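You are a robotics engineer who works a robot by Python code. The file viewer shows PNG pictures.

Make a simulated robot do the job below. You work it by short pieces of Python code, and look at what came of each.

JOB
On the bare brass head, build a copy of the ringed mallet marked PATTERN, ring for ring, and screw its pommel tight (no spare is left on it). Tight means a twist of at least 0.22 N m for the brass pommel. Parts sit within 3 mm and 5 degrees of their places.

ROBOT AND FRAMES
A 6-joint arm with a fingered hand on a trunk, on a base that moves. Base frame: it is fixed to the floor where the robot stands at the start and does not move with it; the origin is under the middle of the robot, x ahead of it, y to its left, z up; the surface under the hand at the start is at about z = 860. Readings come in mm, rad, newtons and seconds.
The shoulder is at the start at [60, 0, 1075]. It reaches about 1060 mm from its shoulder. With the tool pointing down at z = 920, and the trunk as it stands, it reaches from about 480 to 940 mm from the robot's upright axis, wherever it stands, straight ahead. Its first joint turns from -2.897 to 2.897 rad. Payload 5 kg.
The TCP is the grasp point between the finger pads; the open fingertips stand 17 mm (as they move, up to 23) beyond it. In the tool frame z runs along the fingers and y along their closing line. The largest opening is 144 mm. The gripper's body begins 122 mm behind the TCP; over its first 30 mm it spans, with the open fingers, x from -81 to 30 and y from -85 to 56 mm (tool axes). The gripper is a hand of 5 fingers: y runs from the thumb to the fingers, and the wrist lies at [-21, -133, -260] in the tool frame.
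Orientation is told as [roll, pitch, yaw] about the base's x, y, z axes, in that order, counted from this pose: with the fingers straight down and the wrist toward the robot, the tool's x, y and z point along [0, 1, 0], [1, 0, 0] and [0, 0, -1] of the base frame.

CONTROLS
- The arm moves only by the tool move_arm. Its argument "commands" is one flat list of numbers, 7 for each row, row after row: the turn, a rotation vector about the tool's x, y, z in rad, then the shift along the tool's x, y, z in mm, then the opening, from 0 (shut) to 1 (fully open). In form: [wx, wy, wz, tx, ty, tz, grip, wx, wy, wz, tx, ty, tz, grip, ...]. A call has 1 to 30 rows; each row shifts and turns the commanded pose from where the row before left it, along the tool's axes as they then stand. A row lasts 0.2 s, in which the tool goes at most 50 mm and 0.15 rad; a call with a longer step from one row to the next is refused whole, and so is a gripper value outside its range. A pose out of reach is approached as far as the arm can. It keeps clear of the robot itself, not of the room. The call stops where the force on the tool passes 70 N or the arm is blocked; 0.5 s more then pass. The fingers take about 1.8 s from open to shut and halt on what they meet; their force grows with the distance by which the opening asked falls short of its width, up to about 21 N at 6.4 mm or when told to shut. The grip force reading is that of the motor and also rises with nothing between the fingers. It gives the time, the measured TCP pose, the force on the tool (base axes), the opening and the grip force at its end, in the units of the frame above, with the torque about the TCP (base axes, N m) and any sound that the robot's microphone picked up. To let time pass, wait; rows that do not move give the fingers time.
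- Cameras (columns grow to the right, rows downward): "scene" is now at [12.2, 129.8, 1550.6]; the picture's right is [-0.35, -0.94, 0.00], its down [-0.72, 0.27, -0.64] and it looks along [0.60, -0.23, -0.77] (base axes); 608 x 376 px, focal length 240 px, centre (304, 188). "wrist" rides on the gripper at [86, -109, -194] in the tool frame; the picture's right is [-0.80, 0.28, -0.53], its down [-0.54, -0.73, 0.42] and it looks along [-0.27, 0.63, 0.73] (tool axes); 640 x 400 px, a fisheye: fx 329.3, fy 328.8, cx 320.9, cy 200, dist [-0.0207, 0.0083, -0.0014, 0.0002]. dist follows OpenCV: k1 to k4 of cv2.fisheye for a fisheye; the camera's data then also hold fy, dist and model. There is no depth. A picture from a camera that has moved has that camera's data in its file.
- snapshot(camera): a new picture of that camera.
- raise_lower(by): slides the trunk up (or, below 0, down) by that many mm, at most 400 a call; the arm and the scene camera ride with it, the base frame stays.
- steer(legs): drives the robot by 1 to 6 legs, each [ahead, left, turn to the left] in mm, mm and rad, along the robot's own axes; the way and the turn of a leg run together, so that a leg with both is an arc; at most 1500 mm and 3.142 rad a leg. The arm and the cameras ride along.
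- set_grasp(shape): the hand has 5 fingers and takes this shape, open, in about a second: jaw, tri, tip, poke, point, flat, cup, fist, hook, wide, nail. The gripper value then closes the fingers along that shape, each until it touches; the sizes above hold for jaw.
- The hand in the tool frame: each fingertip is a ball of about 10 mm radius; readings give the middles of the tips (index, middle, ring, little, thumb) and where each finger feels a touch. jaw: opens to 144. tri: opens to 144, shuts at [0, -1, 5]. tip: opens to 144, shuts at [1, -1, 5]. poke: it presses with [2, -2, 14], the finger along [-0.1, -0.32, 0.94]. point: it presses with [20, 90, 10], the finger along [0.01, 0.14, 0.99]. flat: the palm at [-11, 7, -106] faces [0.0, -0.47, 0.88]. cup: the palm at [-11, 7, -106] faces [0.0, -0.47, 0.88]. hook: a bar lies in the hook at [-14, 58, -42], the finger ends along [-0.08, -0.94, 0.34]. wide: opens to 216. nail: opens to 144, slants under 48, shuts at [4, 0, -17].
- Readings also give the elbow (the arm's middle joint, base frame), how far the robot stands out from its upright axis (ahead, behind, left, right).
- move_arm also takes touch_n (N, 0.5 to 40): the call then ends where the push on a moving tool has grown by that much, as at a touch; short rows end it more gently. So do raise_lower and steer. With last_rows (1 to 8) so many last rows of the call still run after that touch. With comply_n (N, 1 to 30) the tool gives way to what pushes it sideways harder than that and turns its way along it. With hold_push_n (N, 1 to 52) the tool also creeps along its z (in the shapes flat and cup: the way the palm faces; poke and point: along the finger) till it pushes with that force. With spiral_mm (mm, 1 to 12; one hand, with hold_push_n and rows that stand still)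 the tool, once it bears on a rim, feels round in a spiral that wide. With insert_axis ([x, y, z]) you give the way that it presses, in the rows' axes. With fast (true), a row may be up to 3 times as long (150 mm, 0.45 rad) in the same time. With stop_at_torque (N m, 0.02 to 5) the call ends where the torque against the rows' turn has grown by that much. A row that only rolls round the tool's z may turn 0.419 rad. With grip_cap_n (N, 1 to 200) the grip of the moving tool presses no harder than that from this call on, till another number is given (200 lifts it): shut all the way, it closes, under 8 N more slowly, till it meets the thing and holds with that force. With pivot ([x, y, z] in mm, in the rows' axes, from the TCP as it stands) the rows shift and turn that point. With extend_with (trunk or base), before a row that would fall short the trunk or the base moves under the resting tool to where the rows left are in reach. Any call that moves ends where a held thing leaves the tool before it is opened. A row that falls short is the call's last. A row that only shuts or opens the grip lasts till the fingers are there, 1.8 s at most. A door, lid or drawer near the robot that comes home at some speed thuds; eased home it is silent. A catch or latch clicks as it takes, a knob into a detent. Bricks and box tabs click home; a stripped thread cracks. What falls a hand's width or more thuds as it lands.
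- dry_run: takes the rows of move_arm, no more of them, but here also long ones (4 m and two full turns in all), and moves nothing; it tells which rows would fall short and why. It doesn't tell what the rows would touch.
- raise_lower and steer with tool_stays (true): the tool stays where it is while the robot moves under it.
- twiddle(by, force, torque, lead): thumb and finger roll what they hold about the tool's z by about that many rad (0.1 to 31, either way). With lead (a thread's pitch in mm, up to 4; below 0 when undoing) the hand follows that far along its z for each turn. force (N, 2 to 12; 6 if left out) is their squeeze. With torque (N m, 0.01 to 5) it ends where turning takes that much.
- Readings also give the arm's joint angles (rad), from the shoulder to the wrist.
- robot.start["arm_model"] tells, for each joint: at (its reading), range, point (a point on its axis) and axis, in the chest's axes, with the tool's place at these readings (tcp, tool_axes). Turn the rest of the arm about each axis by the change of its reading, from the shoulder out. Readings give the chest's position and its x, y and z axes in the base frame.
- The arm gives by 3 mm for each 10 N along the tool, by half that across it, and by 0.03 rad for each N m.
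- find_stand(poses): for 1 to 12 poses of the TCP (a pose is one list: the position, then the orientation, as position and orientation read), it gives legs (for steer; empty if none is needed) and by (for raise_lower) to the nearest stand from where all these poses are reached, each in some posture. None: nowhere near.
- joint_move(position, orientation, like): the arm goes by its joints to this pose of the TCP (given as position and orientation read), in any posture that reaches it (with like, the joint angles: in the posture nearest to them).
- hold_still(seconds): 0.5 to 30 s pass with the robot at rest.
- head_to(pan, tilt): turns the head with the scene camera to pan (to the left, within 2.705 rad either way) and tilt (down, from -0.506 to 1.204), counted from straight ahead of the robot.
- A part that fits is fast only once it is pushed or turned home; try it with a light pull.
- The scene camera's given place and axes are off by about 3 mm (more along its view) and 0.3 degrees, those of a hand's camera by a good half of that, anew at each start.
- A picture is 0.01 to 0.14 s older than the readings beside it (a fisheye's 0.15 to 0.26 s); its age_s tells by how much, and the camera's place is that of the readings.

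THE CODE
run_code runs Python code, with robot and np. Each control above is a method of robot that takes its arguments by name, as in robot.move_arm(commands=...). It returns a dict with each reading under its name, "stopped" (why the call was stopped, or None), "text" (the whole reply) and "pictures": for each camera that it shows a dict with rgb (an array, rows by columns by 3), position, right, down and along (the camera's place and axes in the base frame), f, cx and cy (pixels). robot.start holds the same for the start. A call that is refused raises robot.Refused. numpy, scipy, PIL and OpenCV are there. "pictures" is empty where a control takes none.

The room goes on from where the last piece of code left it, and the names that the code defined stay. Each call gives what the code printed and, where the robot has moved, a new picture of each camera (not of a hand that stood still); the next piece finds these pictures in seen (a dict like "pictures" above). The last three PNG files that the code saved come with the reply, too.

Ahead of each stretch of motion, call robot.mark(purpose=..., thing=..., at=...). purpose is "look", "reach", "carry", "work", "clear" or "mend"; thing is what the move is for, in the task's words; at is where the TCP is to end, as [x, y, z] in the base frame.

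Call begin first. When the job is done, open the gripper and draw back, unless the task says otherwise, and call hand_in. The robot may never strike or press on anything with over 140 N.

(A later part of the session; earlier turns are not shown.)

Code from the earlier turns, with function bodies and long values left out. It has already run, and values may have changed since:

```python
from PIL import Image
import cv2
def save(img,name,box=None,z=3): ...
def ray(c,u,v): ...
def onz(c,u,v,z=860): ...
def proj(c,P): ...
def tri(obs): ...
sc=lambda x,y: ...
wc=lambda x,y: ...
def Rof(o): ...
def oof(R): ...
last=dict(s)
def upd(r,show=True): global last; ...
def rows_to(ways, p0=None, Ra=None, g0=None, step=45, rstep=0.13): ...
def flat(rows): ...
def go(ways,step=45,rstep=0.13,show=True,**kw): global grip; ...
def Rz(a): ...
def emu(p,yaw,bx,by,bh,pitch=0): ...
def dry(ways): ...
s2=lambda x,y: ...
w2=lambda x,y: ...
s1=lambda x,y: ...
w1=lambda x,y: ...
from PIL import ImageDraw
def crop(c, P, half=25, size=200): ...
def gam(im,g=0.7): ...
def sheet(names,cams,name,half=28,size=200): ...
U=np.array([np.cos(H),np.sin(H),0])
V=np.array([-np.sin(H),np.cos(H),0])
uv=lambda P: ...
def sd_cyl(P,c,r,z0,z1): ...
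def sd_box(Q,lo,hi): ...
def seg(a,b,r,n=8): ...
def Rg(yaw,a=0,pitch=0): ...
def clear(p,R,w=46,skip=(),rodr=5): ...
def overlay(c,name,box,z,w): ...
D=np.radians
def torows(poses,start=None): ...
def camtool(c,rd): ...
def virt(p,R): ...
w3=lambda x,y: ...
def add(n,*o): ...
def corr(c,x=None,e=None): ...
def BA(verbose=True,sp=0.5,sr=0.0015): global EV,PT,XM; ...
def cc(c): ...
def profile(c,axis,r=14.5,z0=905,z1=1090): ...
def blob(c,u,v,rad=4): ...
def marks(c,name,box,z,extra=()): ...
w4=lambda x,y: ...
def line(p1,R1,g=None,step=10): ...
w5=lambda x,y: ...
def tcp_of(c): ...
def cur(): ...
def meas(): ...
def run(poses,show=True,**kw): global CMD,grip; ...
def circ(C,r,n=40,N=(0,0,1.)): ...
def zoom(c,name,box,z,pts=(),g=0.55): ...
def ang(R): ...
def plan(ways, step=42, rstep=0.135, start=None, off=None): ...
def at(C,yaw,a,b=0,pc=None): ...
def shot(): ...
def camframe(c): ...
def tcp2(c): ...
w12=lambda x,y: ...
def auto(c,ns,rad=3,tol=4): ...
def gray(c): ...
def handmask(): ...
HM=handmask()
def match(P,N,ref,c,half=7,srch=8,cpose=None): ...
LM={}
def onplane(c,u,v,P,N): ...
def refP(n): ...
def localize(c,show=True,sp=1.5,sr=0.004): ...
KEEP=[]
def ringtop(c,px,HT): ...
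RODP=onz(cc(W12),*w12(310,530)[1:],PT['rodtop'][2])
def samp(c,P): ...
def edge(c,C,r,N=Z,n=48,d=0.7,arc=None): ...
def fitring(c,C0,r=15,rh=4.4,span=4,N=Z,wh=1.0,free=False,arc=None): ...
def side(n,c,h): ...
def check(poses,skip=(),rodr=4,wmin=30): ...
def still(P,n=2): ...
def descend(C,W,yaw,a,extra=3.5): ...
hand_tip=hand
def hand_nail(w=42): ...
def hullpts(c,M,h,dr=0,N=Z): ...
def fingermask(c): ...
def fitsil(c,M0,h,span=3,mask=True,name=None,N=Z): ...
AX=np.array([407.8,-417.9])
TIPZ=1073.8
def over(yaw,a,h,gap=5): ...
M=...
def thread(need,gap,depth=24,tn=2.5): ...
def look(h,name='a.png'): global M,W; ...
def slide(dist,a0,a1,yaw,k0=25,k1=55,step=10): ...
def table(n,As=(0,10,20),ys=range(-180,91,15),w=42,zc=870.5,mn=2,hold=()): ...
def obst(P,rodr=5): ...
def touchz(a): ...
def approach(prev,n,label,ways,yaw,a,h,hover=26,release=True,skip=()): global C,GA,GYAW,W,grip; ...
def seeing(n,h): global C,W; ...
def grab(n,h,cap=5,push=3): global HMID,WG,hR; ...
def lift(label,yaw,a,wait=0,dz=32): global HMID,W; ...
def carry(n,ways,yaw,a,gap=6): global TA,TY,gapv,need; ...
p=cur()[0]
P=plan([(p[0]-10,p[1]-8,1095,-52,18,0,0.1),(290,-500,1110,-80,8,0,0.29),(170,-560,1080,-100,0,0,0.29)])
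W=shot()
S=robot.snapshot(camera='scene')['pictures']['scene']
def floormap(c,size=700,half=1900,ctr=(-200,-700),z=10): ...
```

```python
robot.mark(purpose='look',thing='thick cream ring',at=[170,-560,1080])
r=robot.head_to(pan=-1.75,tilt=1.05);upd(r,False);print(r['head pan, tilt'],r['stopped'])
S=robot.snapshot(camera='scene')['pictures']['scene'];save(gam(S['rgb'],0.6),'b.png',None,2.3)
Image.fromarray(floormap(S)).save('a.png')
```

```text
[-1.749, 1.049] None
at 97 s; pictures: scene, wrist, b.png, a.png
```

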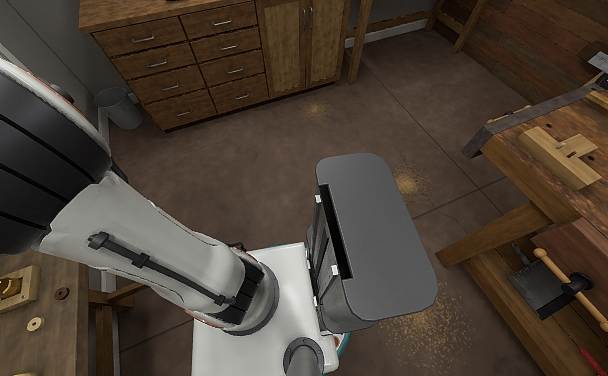

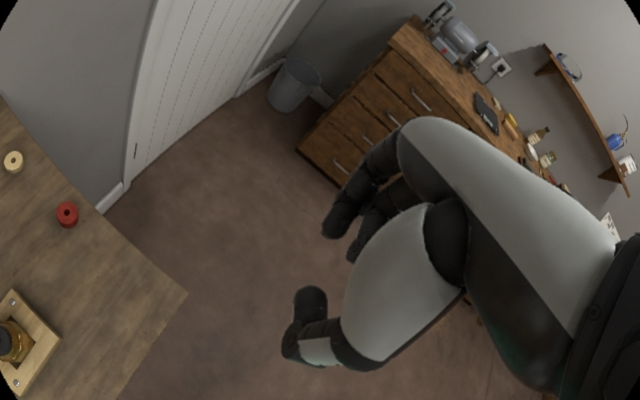

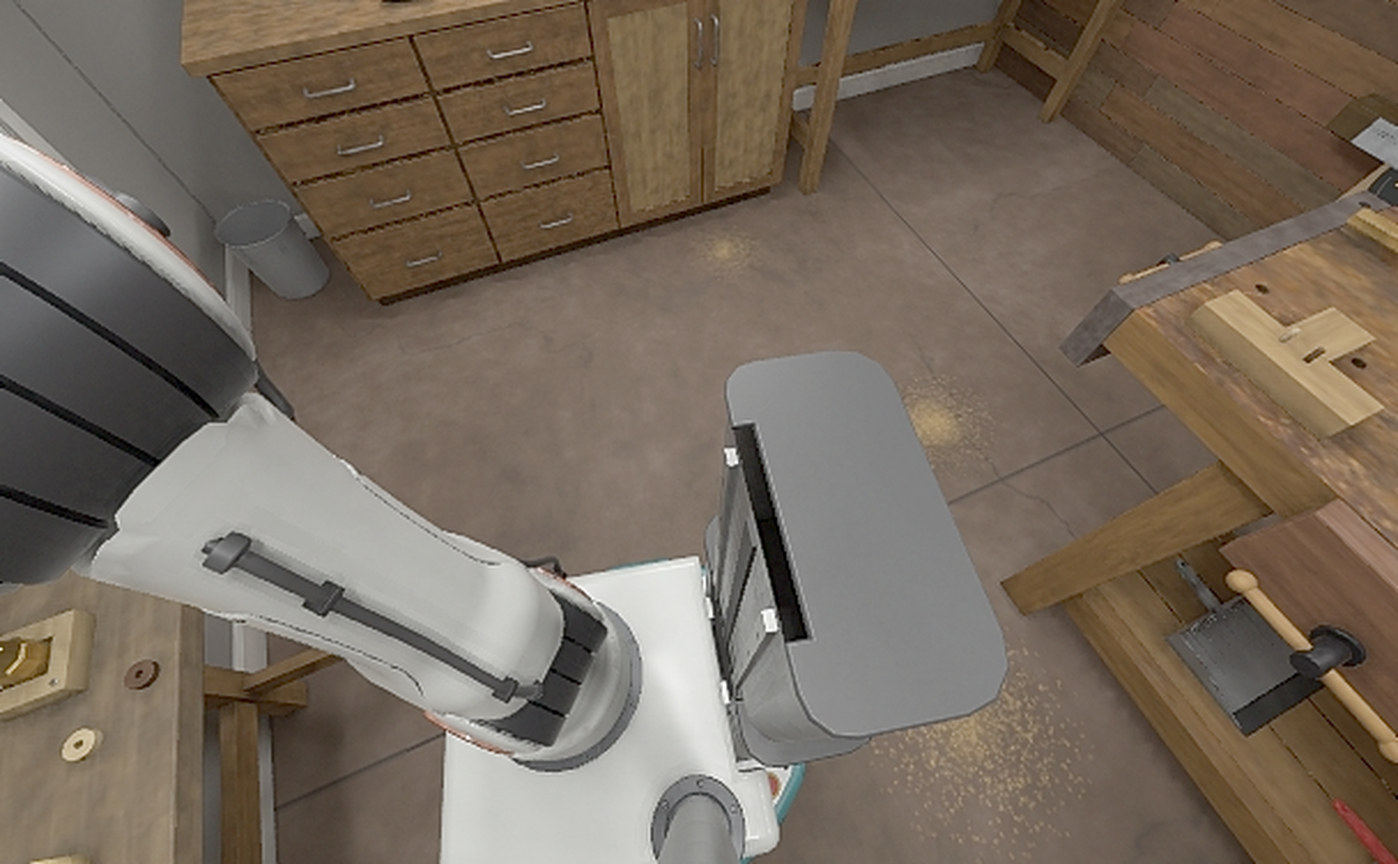

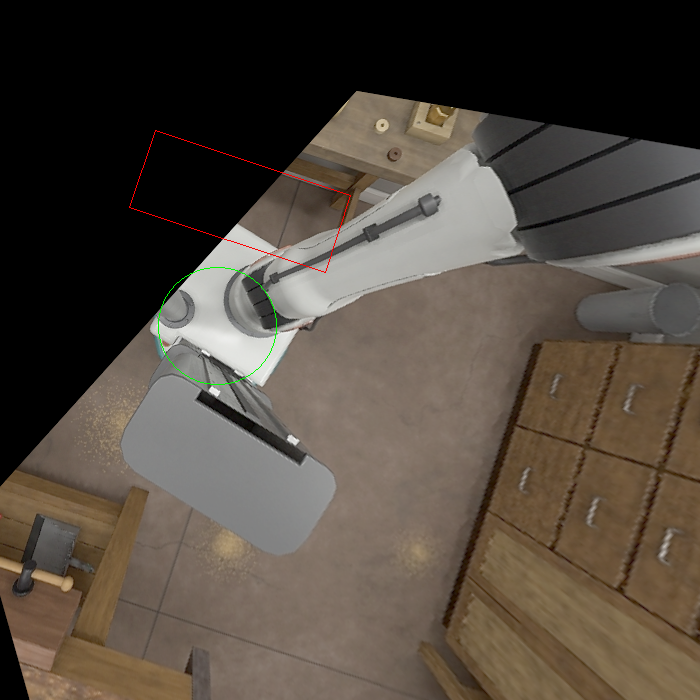

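```python
pts=np.array([[-70+r_*np.cos(D(a)),18+r_*np.sin(D(a)),10] for r_ in(350,500) for a in range(-150,61,30)])
for p,y,b in [((-100,-600,1000),-92,40),((-200,-560,1000),-100,45),((-200,-560,1000),-85,55)]:
    R=Rg(D(y),0,D(b));c=virt(np.array(p,float),R);q=proj(c,pts)
    vis=[(0<u<640 and 0<v<400 and not HM[int(v),int(u)]) for u,v in q]
    print(p,y,b,c['position'],c['along'],np.array(vis,int).reshape(2,-1).tolist())
    print(dry([(p,R,0.29)]))
```

```text
(-100, -600, 1000) -92 40 [ -14.5 -644.4 1218.6] [-0.3 -0.  -1. ] [[1, 1, 1, 1, 1, 1, 1, 1], [0, 0, 1, 1, 1, 1, 1, 1]]
every row is in reach
(-200, -560, 1000) -100 45 [-124.8 -634.4 1214.2] [-0.3  0.1 -1. ] [[1, 1, 1, 1, 1, 1, 1, 1], [0, 1, 1, 1, 1, 1, 1, 1]]
every row is in reach
(-200, -560, 1000) -85 55 [-104.9 -648.6 1200.5] [-0.3  0.2 -0.9] [[1, 1, 1, 1, 1, 1, 1, 1], [0, 1, 1, 1, 1, 1, 1, 1]]
every row is in reach
at 97 s; pictures: scene, wrist
```

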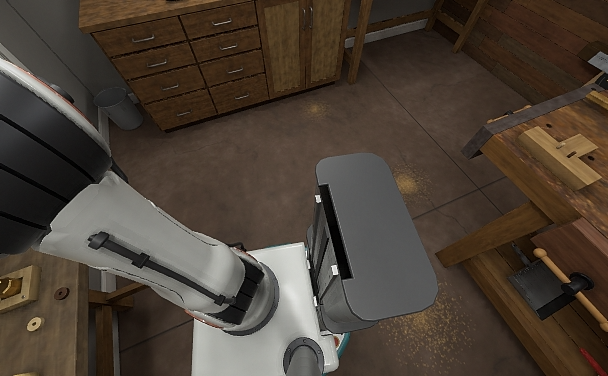

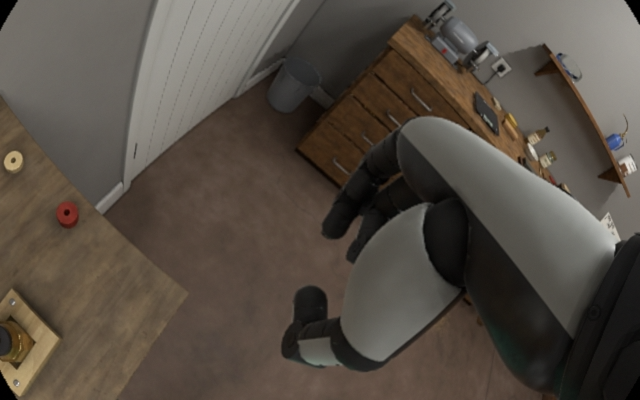

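```python
robot.mark(purpose='look',thing='thick cream ring',at=[-120,-590,930])
P=plan([(-120,-590,930,-92,0,38,0.29)])
if check(P): run(still(P,1))
W=shot();save(gam(W['rgb'],0.6),'a.png',None,2.3)
```

```text
9 rows 229rod 249rod 273rod 300rod 330rod 361rod 394rod 428rod 457rod | every row is in reach
t 99.6 stop: None | pos [-118.6, -589.8, 930.8] aim [-120. -590.  930.] ang [-91.8   0.   37.8] F [0.1, 0.5, -0.1] M [0.02, 0.04, 0.01] w 41.2 gf 0.0
  tips [2.0, 30.8, -15.9] [2.0, -32.0, -17.5] []
at 100 s; pictures: scene, wrist, a.png
```

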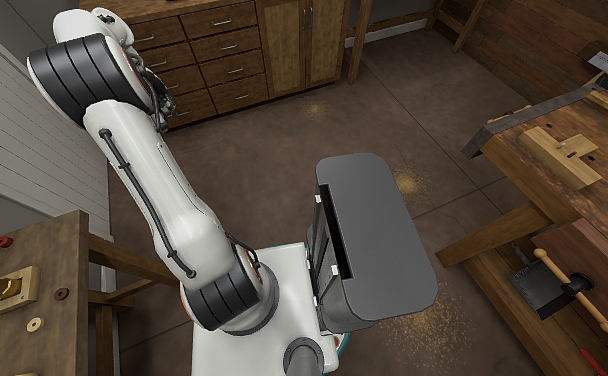

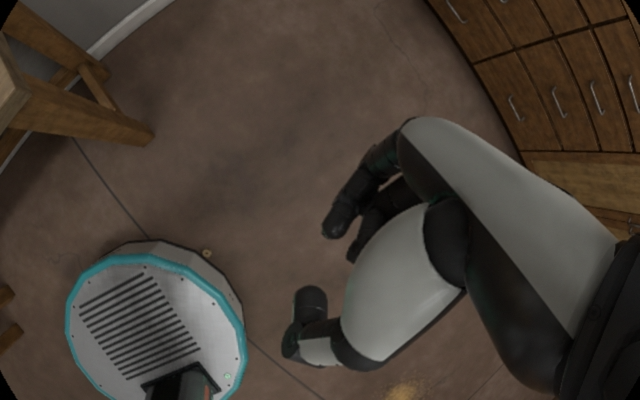

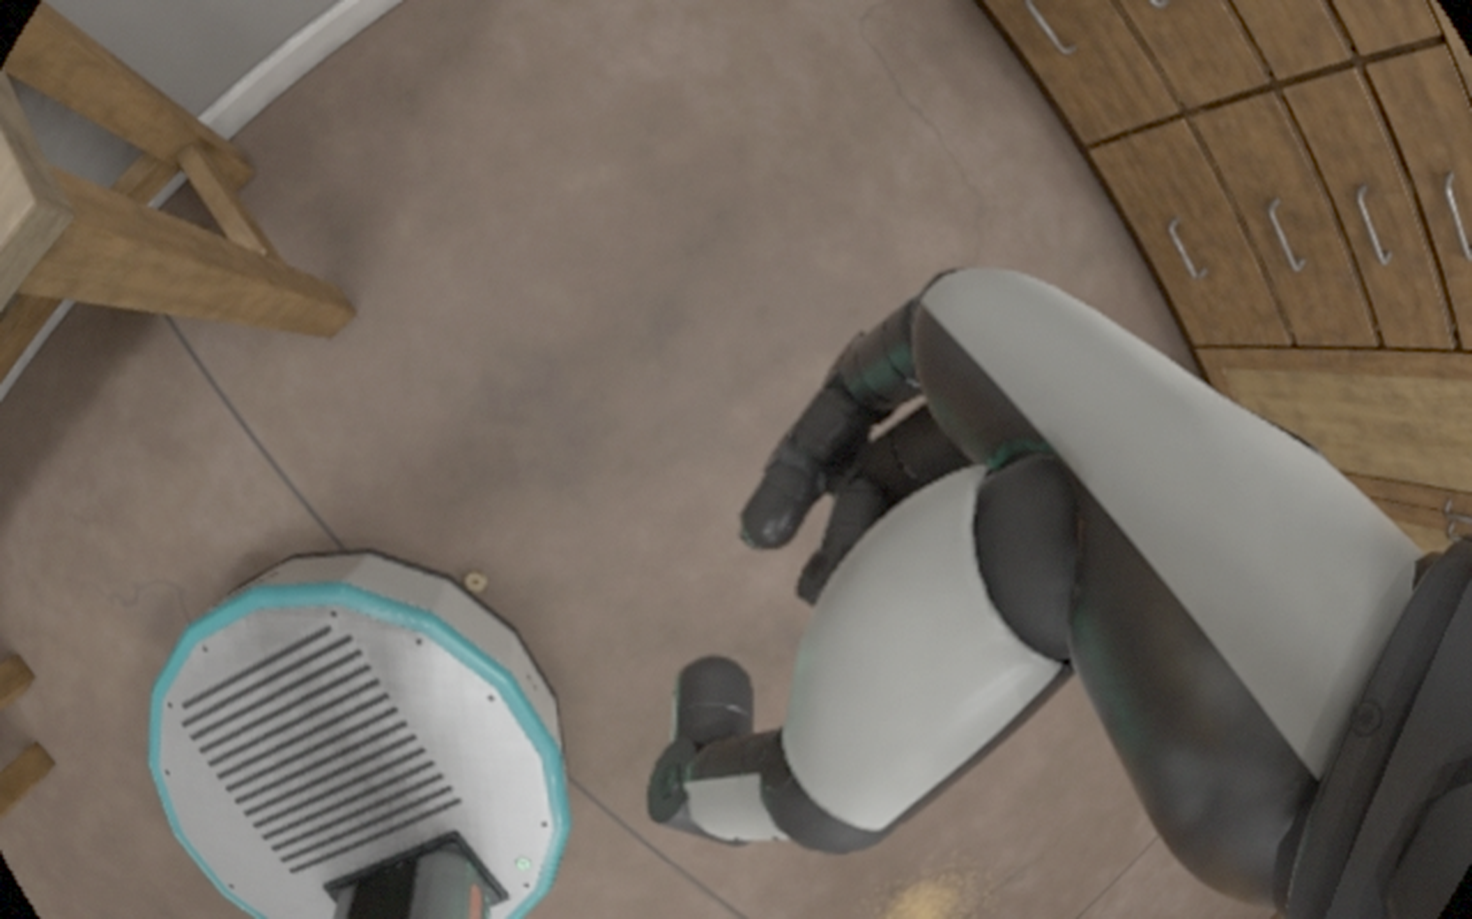

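```python
FR=onz(cc(W),206.6,252.3,18);print(FR,np.linalg.norm(FR[:2]-[-70.1,18.1]),np.degrees(np.arctan2(FR[1]-18.1,FR[0]+70.1)))
print(last['robot x, y, heading'],last['joint angles'],last['trunk travel left (down, up)'])
for yaw in (-80,):
    print(robot.find_stand(poses=[[FR[0],FR[1],z,0,0,D(yaw)] for z in(0,60,200)]))
print('rear bench',[onz(S,u,v,0) for u,v in[(436,254),(443,267),(540,372)]],[onz(S,u,v,860) for u,v in[(462,152),(484,140),(608,260)]])
print('legs',[onz(cc(W),u,v,0) for u,v in[(144,146),(154,136),(110,75),(14,296),(22,331)]])
zoom(W,'a.png',(177,222,237,282),12)
```

```text
[ -95.1 -298.1   18. ] 317.2018693566002 -94.52180996205783
[-70.2, 18.1, -0.555] [1.204, 0.651, 0.0, 1.292, -0.415, 1.438, -0.569] [-484.0, 106.0]
{'stopped': None, 'text': 'legs: [[-225.0, 75.0, 0.0]]\nby: -300.0', 'legs': [[-225.0, 75.0, 0.0]], 'by': -300.0, 'pictures': {}}
rear bench [array([-977.8,  402.1,    0. ]), array([-939.9,  476.3,    0. ]), array([-848.2, 1097.1,    0. ])] [array([-863.6,  111.3,  860. ]), array([-974.8,  136.3,  860. ]), array([-819.5,  581.6,  860. ])]
legs [array([ 293.4, -499.2,    0. ]), array([ 279.6, -547.8,    0. ]), array([ 567.3, -644.8,    0. ]), array([585.1, 385. ,   0. ]), array([503. , 536.7,   0. ])]
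at 100 s; pictures: scene, wrist, a.png
```

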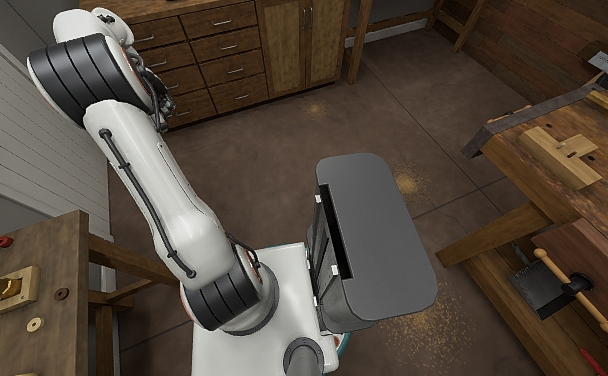

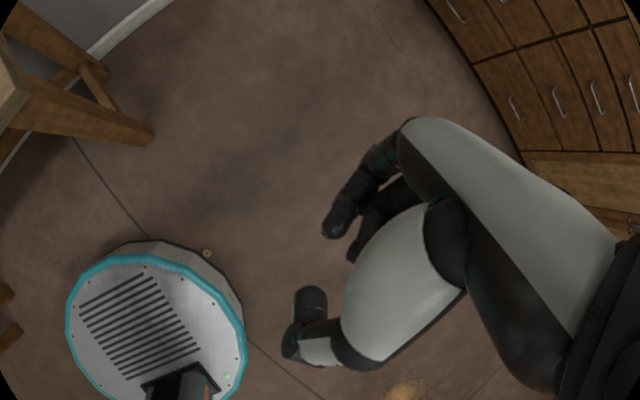

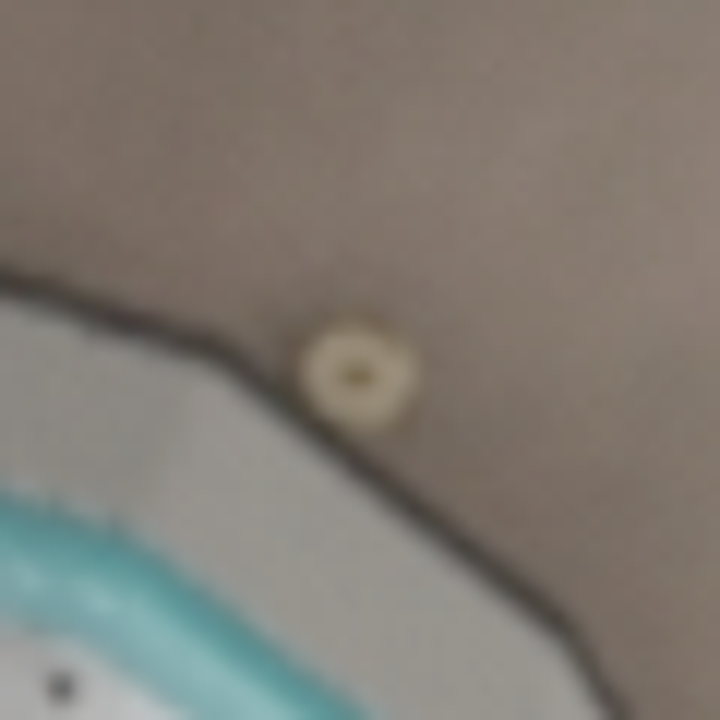

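```python
robot.mark(purpose='mend',thing='thick cream ring',at=[float(FR[0]),float(FR[1]),18])
r=upd(robot.steer(legs=[[-123,240,0]]));print(r['robot x, y, heading']);CMD=None
if not r['stopped']:
    r=upd(robot.raise_lower(by=-400));print(r['trunk travel left (down, up)'],r['elbow'])
    r=upd(robot.set_grasp(shape='tri'));print(r['fingertips']);grip=1.0
W=shot();print(proj(cc(W),FR))
```

```text
{'stopped': None, 't': 101.6, 'position': [-101.8, -320.7, 930.4], 'orientation': [0.0, 0.661, -1.605], 'force': [-0.7, -0.3, -1.7], 'torque': [0.02, 0.0, -0.01], 'gripper_width': 41.2, 'gripper_force': 0.1}
[-53.3, 291.9, -0.558]
{'stopped': None, 't': 107.0, 'position': [-100.3, -319.2, 532.2], 'orientation': [0.0, 0.661, -1.605], 'force': [-0.4, -0.4, 0.9], 'torque': [0.01, 0.0, 0.0], 'gripper_width': 41.2, 'gripper_force': 0.0}
[-84.0, 506.0] [-48.4, 17.6, 933.6]
{'stopped': None, 't': 107.8, 'position': [-100.2, -319.2, 532.1], 'orientation': [0.0, 0.661, -1.605], 'force': [-0.4, -0.4, 0.1], 'torque': [-0.03, 0.0, 0.0], 'gripper_width': 133.0, 'gripper_force': 0.2}
[[10.8, 79.9, 4.7], [-13.4, 73.9, 6.0], [-35.3, -10.5, -78.3], [-52.4, -11.3, -88.4], [0.9, -80.4, 2.6]]
[[254.  203.6]]
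at 109 s; pictures: scene, wrist
```

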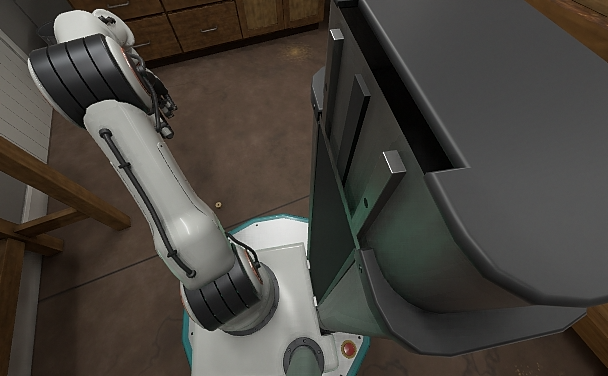

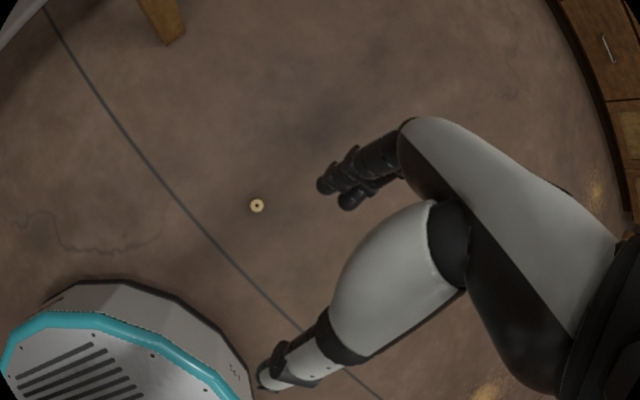

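```python
S=seen['scene'];o=blob(W,256.5,205.3,2);print(tri([(cc(W),*o[1:]),(S,218,204.3)]))
FR=onz(cc(W),*o[1:],18);print(FR)
def hand_tri(w=46):
    L=hand_tip(w);h=w/2+10
    return np.vstack([L[:48],np.array(seg([-13,h,5],[-14,h+14,-14],10)+seg([-14,h+14,-14],[-15,h*0.6+42,-44],11)+seg([-15,h*0.6+42,-44],[-14,42,-92],13)+seg([11,h,5],[10,h+14,-14],10)),L[72:]])
hand=hand_tri;CMD=None
P=plan([(FR[0],FR[1],200,-92,0,6,0.4),(FR[0],FR[1],62,-92,0,0,0.36)])
if check(P): r=run(still(P,2));print(r['fingertips'])
W=shot();EV[id(W)]=np.zeros(6);KEEP.append(W)
q=proj(cc(W),FR)[0].astype(int);zoom(W,'a.png',(q[0]-65,q[1]-70,q[0]+85,q[1]+60),7,np.vstack([circ(FR,15),circ(FR,4.2,16)]))
```

```text
(array([-101.6, -298.2,   20. ]), [array([0.1, 0. ]), array([-0.1,  0.1])])
[-101.5 -298.    18. ]
12 rows 325_bro 338_bro 351boar 332boar 311boar 291boar 272boar 253boar 235boar 215boar 194boar 183boar | would fall short: row 10, 12 (row 10: joint 6 at its end (1 is at the shoulder); short by 32.0 mm and 0.052 rad; another posture of the arm reaches the last pose; with extend_with the robot looks for a place from which the rows are in reach)
at 111 s; pictures: scene, wrist, a.png
```

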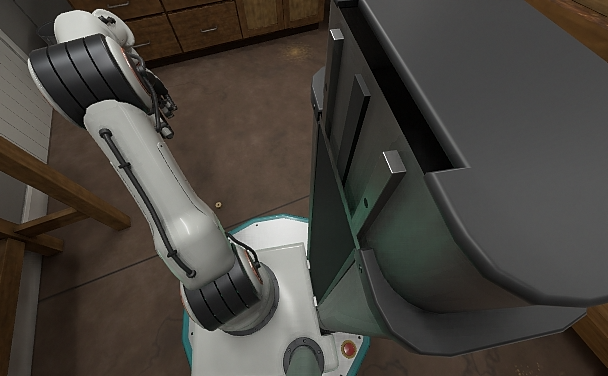

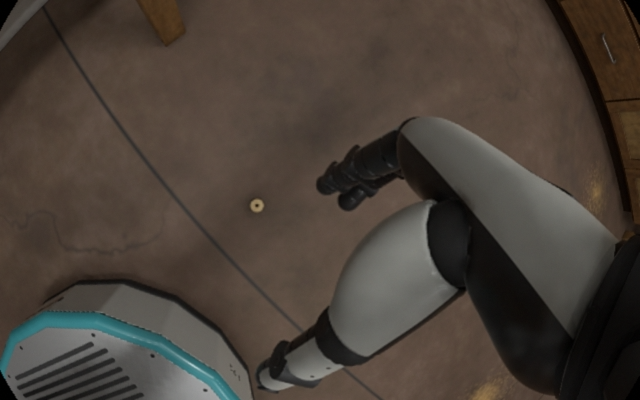

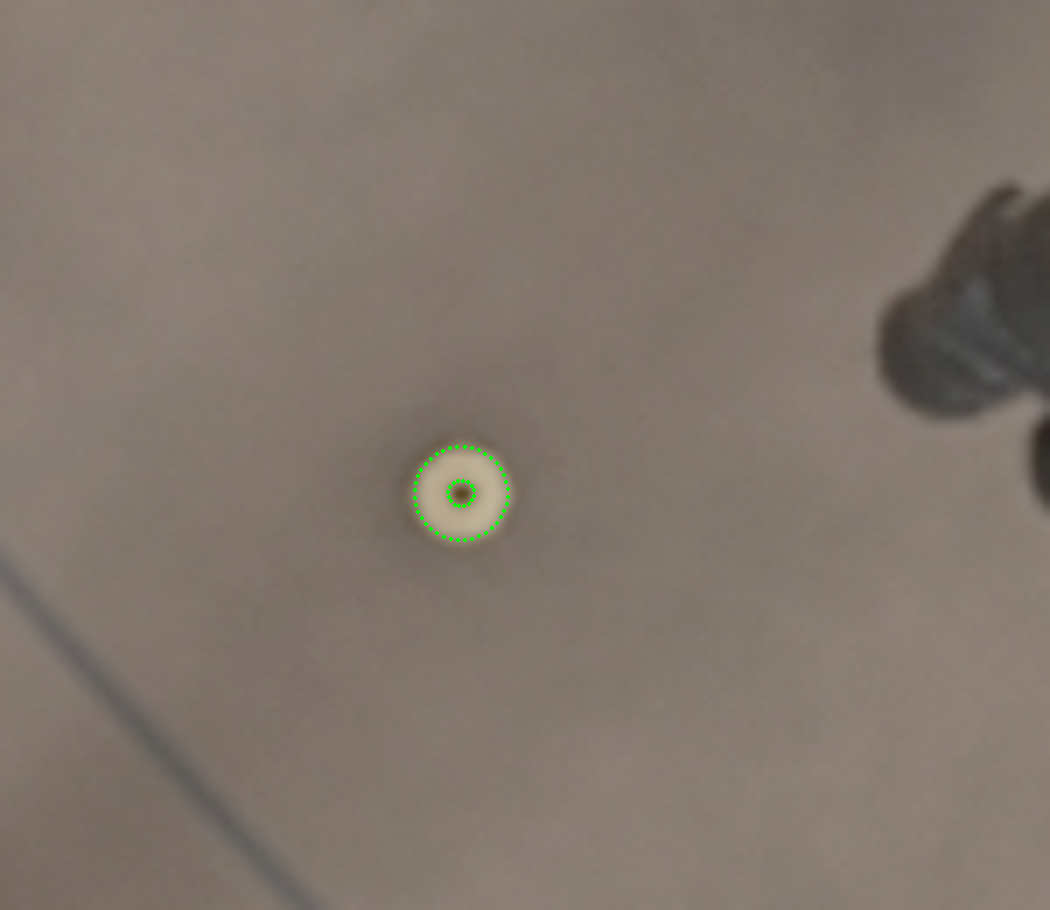

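```python
for y in (-130,-120,-110,-70,-55):
    P=plan([(FR[0],FR[1],200,y,0,6,0.4),(FR[0],FR[1],62,y,0,0,0.36),(FR[0],FR[1],14,y,0,0,0.36)])
    print(y,robot.dry_run(commands=flat(torows(P)))['text'].split('\n')[0][:160])
```

```text
-130 every row is in reach
-120 every row is in reach
-110 would fall short: row 7, 8, 9, 13 (row 7: the arm can't take that pose from this posture; short by 38.0 mm and 0.052 rad; another posture of the arm reaches the
-70 every row is in reach
-55 every row is in reach
at 115 s; pictures: scene, wrist
```

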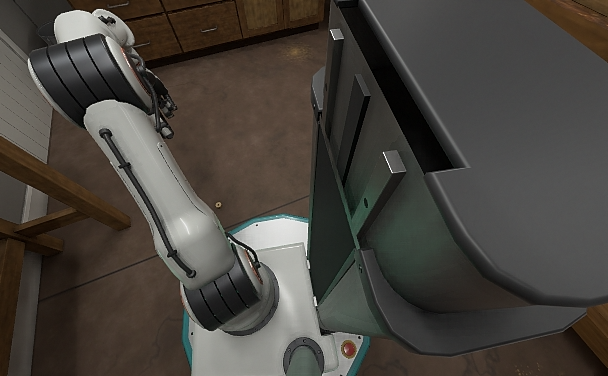

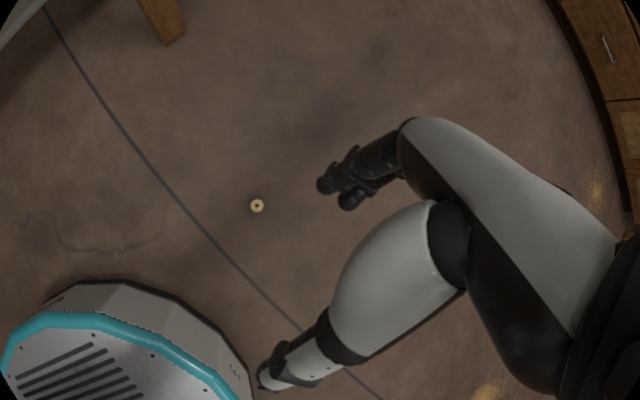

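```python
P=plan([(FR[0],FR[1],200,-62,0,6,0.4),(FR[0],FR[1],55,-60,0,0,0.36)])
if check(P): r=run(still(P,2));print(r['fingertips'])
W=shot();EV[id(W)]=np.zeros(6);KEEP.append(W)
C,q_=fitring(W,FR,rh=4.1,span=6);print(C,q_,tcp2(W)[0])
q=proj(cc(W),FR)[0].astype(int);zoom(W,'a.png',(q[0]-65,q[1]-80,q[0]+85,q[1]+60),7,np.vstack([circ(C,15),circ(C,4.2,16)]))
```

```text
12 rows 324_bro 339_bro 337boar 318boar 299boar 282boar 265boar 250boar 235boar 222boar 210boar 204boar | every row is in reach
t 121.2 stop: None | pos [-105.4, -297.5, 55.8] aim [-101.5 -298.    55. ] ang [-60.1   0.   -0. ] F [-0.1, -0.4, -0.1] M [-0.01, 0.04, 0.0] w 51.1 gf 0.1
  tips [11.6, 35.8, 4.3] [-0.6, -36.4, 4.8] ['mean force: [-0.13, -0.1, -0.28]']
[[11.6, 35.8, 4.3], [-12.6, 35.5, 5.3], [-35.3, -10.5, -78.3], [-50.4, -11.0, -87.5], [-0.6, -36.4, 4.8]]
[-101.7 -297.4   18. ] 3.474681490602835 [-104.5 -297.3   55.3]
at 121 s; pictures: scene, wrist, a.png
```

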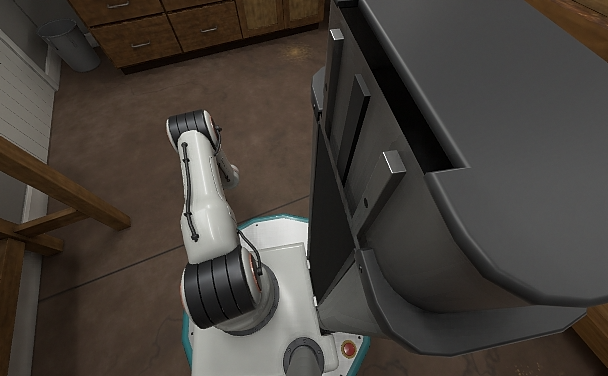

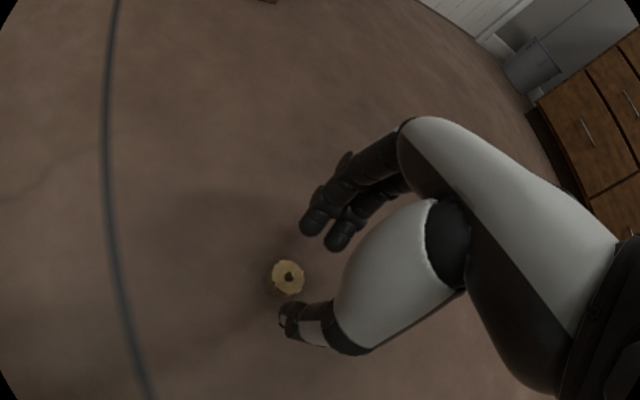

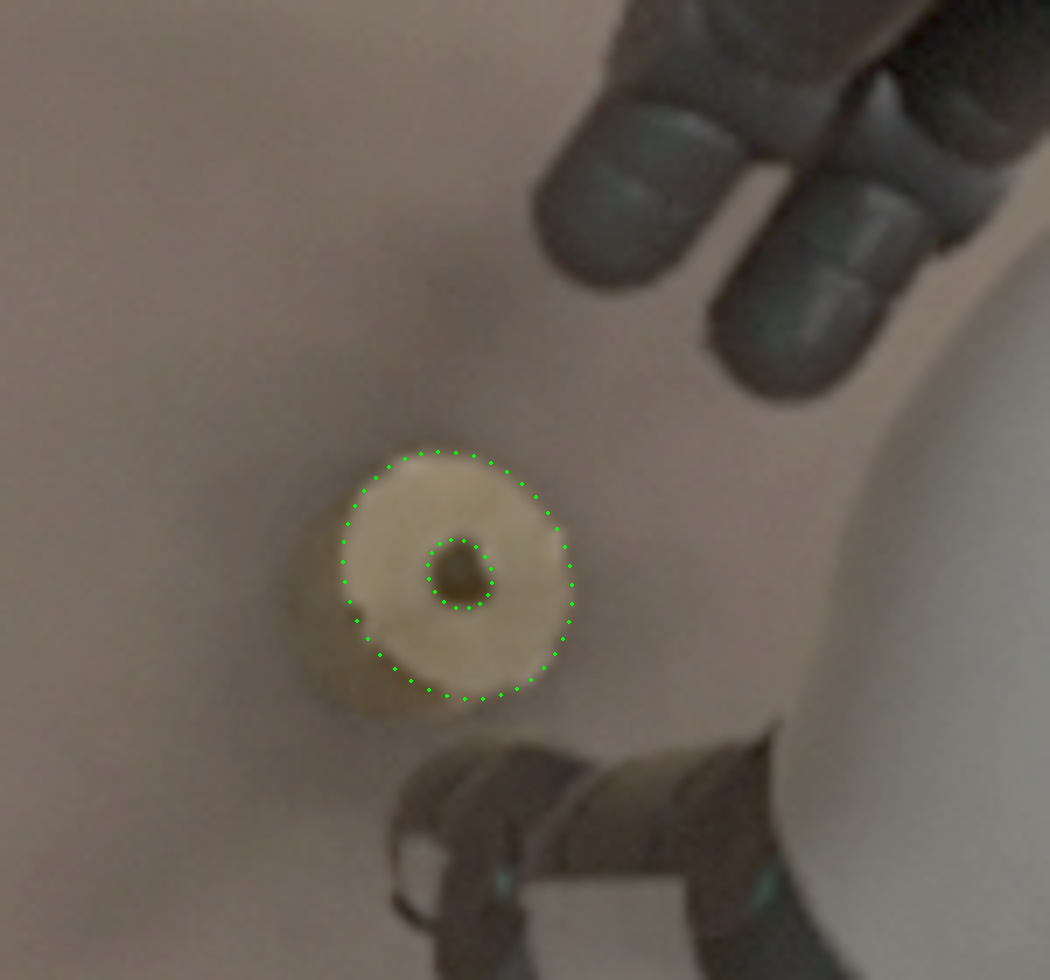

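```python
def descend(C,W,yaw,a,zt,pc,extra=2.5,slow=2.5):
    off=cur()[0]-tcp2(W)[0];R=Rg(D(yaw),D(a));g=at([C[0],C[1],0],yaw,a,pc=pc);q=g[:2]+off[:2];p=cur()[0]
    z1=zt+off[2]+slow;n=max(2,int(np.ceil((p[2]-z1)/7)))
    zs=list(np.linspace(p[2],z1,n+1)[1:])+list(np.arange(z1-1.25,zt+off[2]-extra-0.1,-1.25))
    return [(np.r_[p[:2]+(q-p[:2])*min(1,(i+1)/2),z],R,grip) for i,z in enumerate(zs)]
PCT=np.array([-0.5,1.5,5.])
r=run(descend(C,W,-60,0,17.5,PCT,extra=3),touch_n=2.5)
p,R=cur();r=run([(p,R,0.0)]*2,grip_cap_n=12);print(r['fingertips'])
WG=shot();EV[id(WG)]=np.zeros(6);KEEP.append(WG);p,R=tcp2(WG)
CG,q_=fitring(WG,C,rh=4.2);hR=18;HMID=R.T@(CG-[0,0,9]-p);print(p,CG,HMID)
q=proj(cc(WG),CG)[0].astype(int);zoom(WG,'a.png',(q[0]-50,q[1]-55,q[0]+50,q[1]+45),9,np.vstack([circ(CG,15),circ(CG,4.2,16),circ(CG-[0,0,18],15)]))
```

```text
t 123.7 stop: stopped in row 9: the force on the tool changed by as much as was asked; the commanded pose now lies on the row's line, as far along as the tool got | pos [-101.5, -297.8, 17.7] aim [ -99.  -296.6   14.7] ang [-60.1   0.   -0. ] F [0.6, 0.0, 0.1] M [0.02, -0.01, 0.0] w 51.5 gf 0.1
  tips [11.6, 35.8, 4.3] [-0.6, -36.4, 4.8] ["stopped in row 9: the force on the tool changed by as much as was asked; the commanded pose now lies on the row's line, as far along as the tool got"]
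t 125.8 stop: None | pos [-101.5, -297.8, 17.7] aim [ -99.  -296.6   17.7] ang [-60.1   0.   -0. ] F [0.7, 0.3, 1.2] M [0.02, -0.03, 0.01] w 22.2 gf 8.9
  tips [12.1, 20.2, 5.7] [0.1, -21.3, 3.5] ['mean force: [0.17, 0.04, 0.11]', 'touch: [[6.7, 15.0, 5.8], [-7.2, 13.8, 4.7], -, -, [1.4, -12.4, 4.4]]']
[[12.1, 20.2, 5.7], [-13.2, 19.8, 5.3], [-34.7, -9.4, -83.0], [-51.0, -10.9, -91.3], [0.1, -21.3, 3.5]]
[-100.7 -298.    18.5] [-100.7 -298.9   18. ] [-0.5  0.8  9.5]
at 126 s; pictures: scene, wrist, a.png
```

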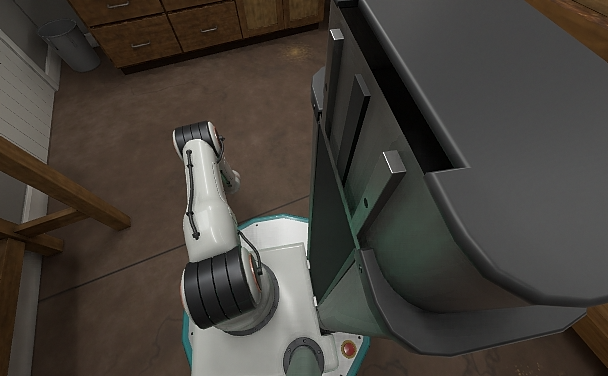

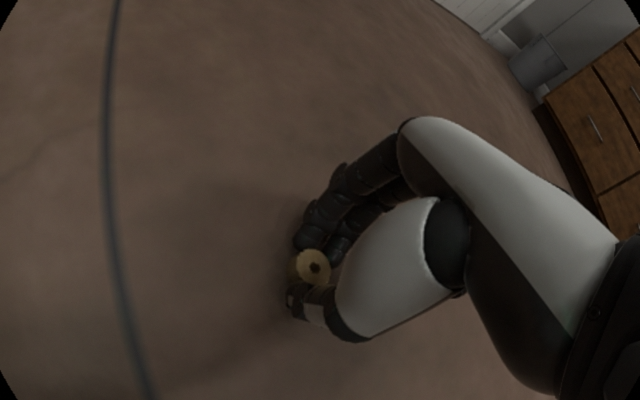

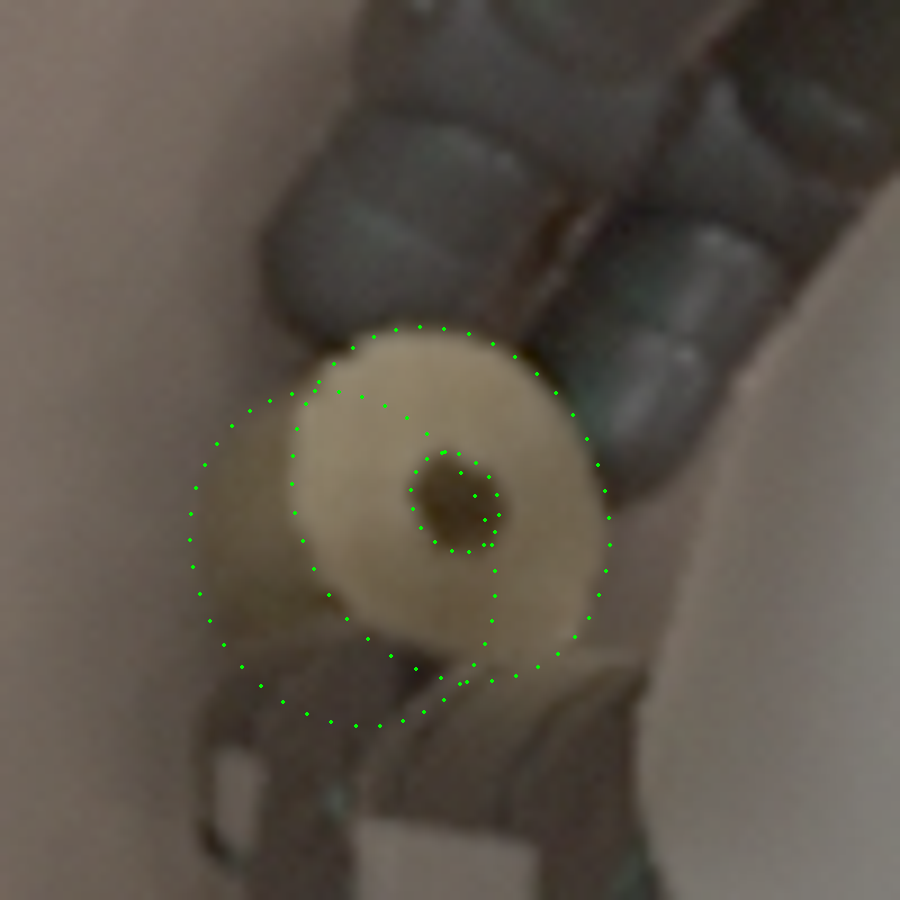

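```python
robot.mark(purpose='carry',thing='thick cream ring',at=[408,-418,985])
p=cur()[0]
P=plan([(p[0],p[1],60,-60,0,0,0),(-40,-290,380,-60,0,0,0),(40,-290,715,-60,0,0,0)],step=45)
P=[(p+[0,0,8],P[0][1],0),(p+[0,0,22],P[0][1],0)]+P
if check(P):
    r=run(P)
    if not r['stopped'] and r['gripper_force']>5:
        r=upd(robot.raise_lower(by=400));CMD=None
        r=upd(robot.steer(legs=[[123,-240,0]]));print(r['robot x, y, heading'],r['fingertips'])
        r=upd(robot.head_to(pan=-0.2,tilt=0.85),False)
```

```text
19 rows 190boar 192boar 197boar 204boar 215boar 225boar 233boar 240boar 248boar 256boar 265boar 276boar 286boar 296boar 307boar 297_bro 272_bro 249_bro 239_bro | every row is in reach
t 130.1 stop: None | pos [37.2, -291.6, 718.4] aim [  40. -290.  715.] ang [-60.1  -0.1   0. ] F [0.5, -1.0, 0.2] M [-0.01, 0.02, -0.02] w 21.9 gf 12.3
  tips [11.8, 18.8, 4.8] [0.1, -21.3, 3.5] ['touch: [[6.5, 15.0, 5.7], [-7.4, 14.5, 5.4], -, -, [1.0, -12.0, 4.3]]']
{'stopped': None, 't': 135.3, 'position': [36.0, -290.1, 1118.0], 'orientation': [-0.002, 0.0, -1.049], 'force': [0.4, -0.5, 0.1], 'torque': [0.02, 0.0, -0.01], 'gripper_width': 21.6, 'gripper_force': 8.5}
{'stopped': None, 't': 137.3, 'position': [8.9, -554.8, 1118.4], 'orientation': [0.0, 0.001, -1.051], 'force': [0.8, -0.1, 0.5], 'torque': [-0.04, 0.03, -0.05], 'gripper_width': 21.5, 'gripper_force': 8.5}
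[-77.4, 23.6, -0.565] [[12.9, 18.8, 4.4], [-13.1, 18.9, 4.9], [-35.0, -6.1, -93.1], [-52.3, -8.1, -100.2], [0.9, -20.5, 3.8]]
at 139 s; pictures: scene, wrist
```

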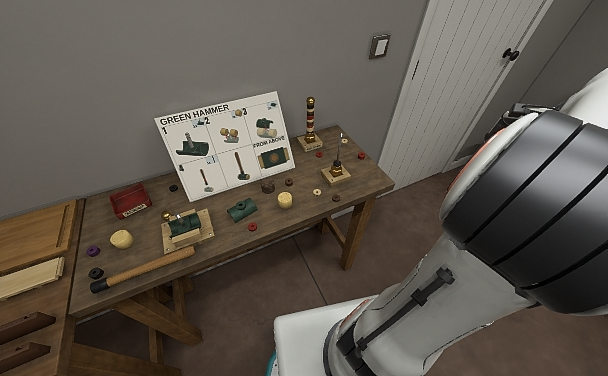

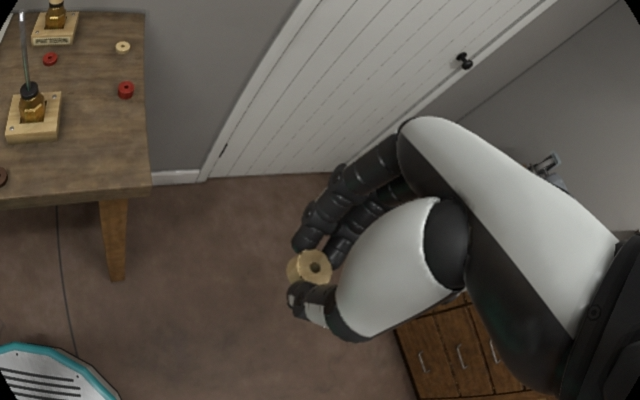

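```python
for n in ('creamT','blkt'): LM.pop(n,None)
CMD=None;robot.mark(purpose='carry',thing='thick cream ring',at=[408,-418,985])
TY,TA=-38,0;e=over(TY,TA,18,12);xh=np.array([-np.sin(D(TY)),np.cos(D(TY)),0])
P=plan([(*(e-30*xh),TY,0,0,0)],step=42)
if check(P,wmin=22): r=run(still(P,2))
W=shot();localize(W);p,R=tcp2(W)
q=proj(cc(W),np.r_[AX,TIPZ])[0].astype(int)
Ct,q_=fitring(W,p+R@HMID+[0,0,9],rh=4.2,span=2);print('top',Ct,q_,R.T@(Ct-[0,0,9]-p))
zoom(W,'a.png',(q[0]-50,q[1]-45,q[0]+80,q[1]+45),10,np.vstack([circ(RODP,3.6,16),circ(RODP-[0,0,40],4,12),circ(Ct,15),circ(Ct,4.2,16),circ(Ct-[0,0,18],15)]),g=0.8)
```

```text
10 rows 353rod 311rod 269rod 227rod 185rod 144rod 103rod 64rod 32rod 24rod | every row is in reach
t 142.6 stop: None | pos [387.6, -437.7, 1106.6] aim [ 389.  -440.6 1104.3] ang [-37.7  -0.1  -0.1] F [0.0, -0.5, 0.1] M [0.04, -0.02, -0.01] w 19.6 gf 12.0
  tips [11.7, 17.8, 4.7] [0.9, -20.5, 3.8] ['mean force: [0.27, 0.07, -0.29]', 'touch: [[8.2, 13.7, 4.7], [-7.2, 13.3, 4.7], -, -, [0.3, -11.6, 4.2]]']
loc n 35 e [2.2 0.6 0.8] [-0.05, 0.22, 0.25] med px 0.052889696598263924 sd [0.5 0.3 0.4] tcp [ 389.2 -436.7 1104.5] [-37.56, -0.04, 0.18]
top [ 390.1 -438.  1104. ] 3.6013346537823425 [-0.4  1.5  9.5]
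at 143 s; pictures: scene, wrist, a.png
```

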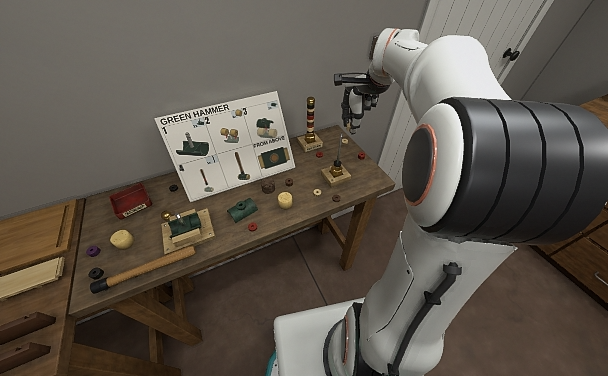

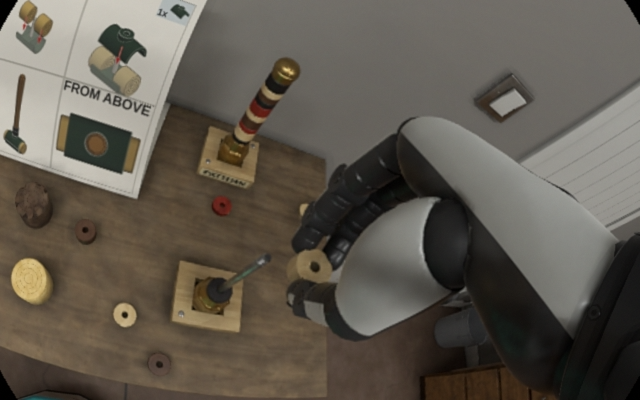

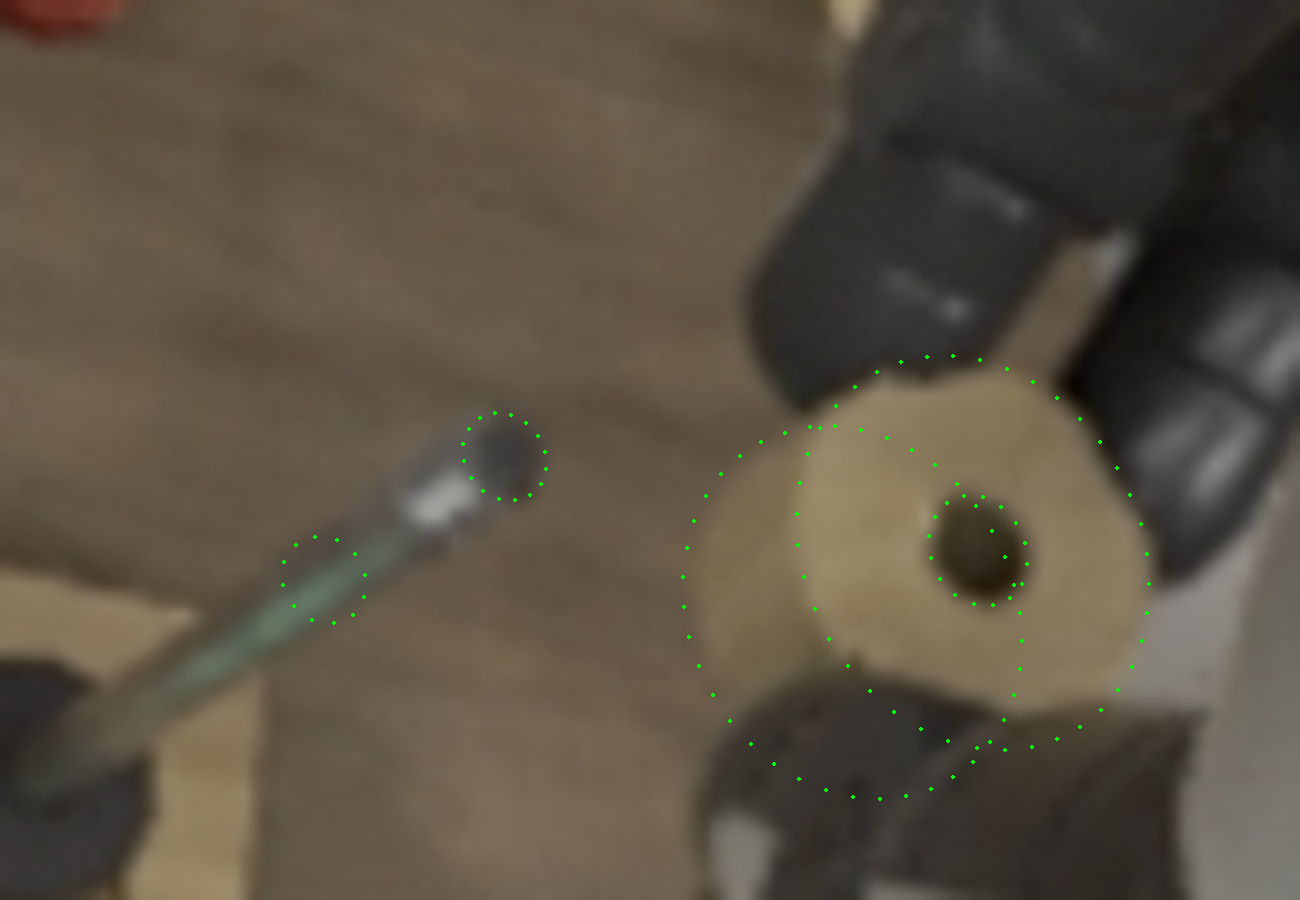

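```python
AX=np.array([408.1,-417.7]);HMID=R.T@(Ct-[0,0,9]-p)
def look(h,name='a.png',top=False):
    global W,M
    W=shot();localize(W,show=False);p,R=tcp2(W);M,dr,q_=fitsil(W,p+R@HMID,h,name=name)
    Ct,q2=fitring(W,p+R@HMID+[0,0,h/2],rh=4.2,span=2);Mt=Ct-[0,0,h/2]
    print('sil',M,dr,q_,'| top',Mt,round(q2,1),'| tcp',p,'ang',ang(R).round(2).tolist())
    if top: M=Mt
    print('need',(AX-M[:2]).round(2).tolist(),'gap',round(M[2]-h/2-TIPZ,1),'in hand',R.T@(M-p));return AX-M[:2],M[2]-h/2-TIPZ
d=AX-Ct[:2];p,R=cur();dz=(Ct[2]-18-TIPZ)-4.5
r=run([(p+[*(d*0.6),0],R,0),(p+[*d,-2],R,0),(p+[*d,-dz+2],R,0)]+[(p+[*d,-dz],R,0)]*3,grip_cap_n=9)
need,gapv=look(18,top=True)
```

```text
t 144.0 stop: None | pos [406.5, -417.3, 1097.9] aim [ 407.  -420.4 1096.6] ang [-37.7  -0.1  -0.1] F [-0.1, -0.6, 0.1] M [-0.02, 0.0, -0.03] w 20.8 gf 6.1
  tips [11.7, 17.8, 4.7] [-1.1, -20.3, 4.3] ['mean force: [0.36, -0.47, 0.19]', 'touch: [[6.8, 14.4, 4.5], [-8.1, 14.0, 5.0], -, -, [0.2, -12.4, 4.1]]']
sil [ 407.6 -419.2 1086.8] -0.06 1.57 | top [ 407.  -418.7 1086.8] 3.9 | tcp [ 406.7 -417.5 1096.3] ang [-37.5, -0.0, 0.22]
need [1.05, 1.03] gap 4.0 in hand [-0.8  1.1  9.5]
at 144 s; pictures: scene, wrist, a.png
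```

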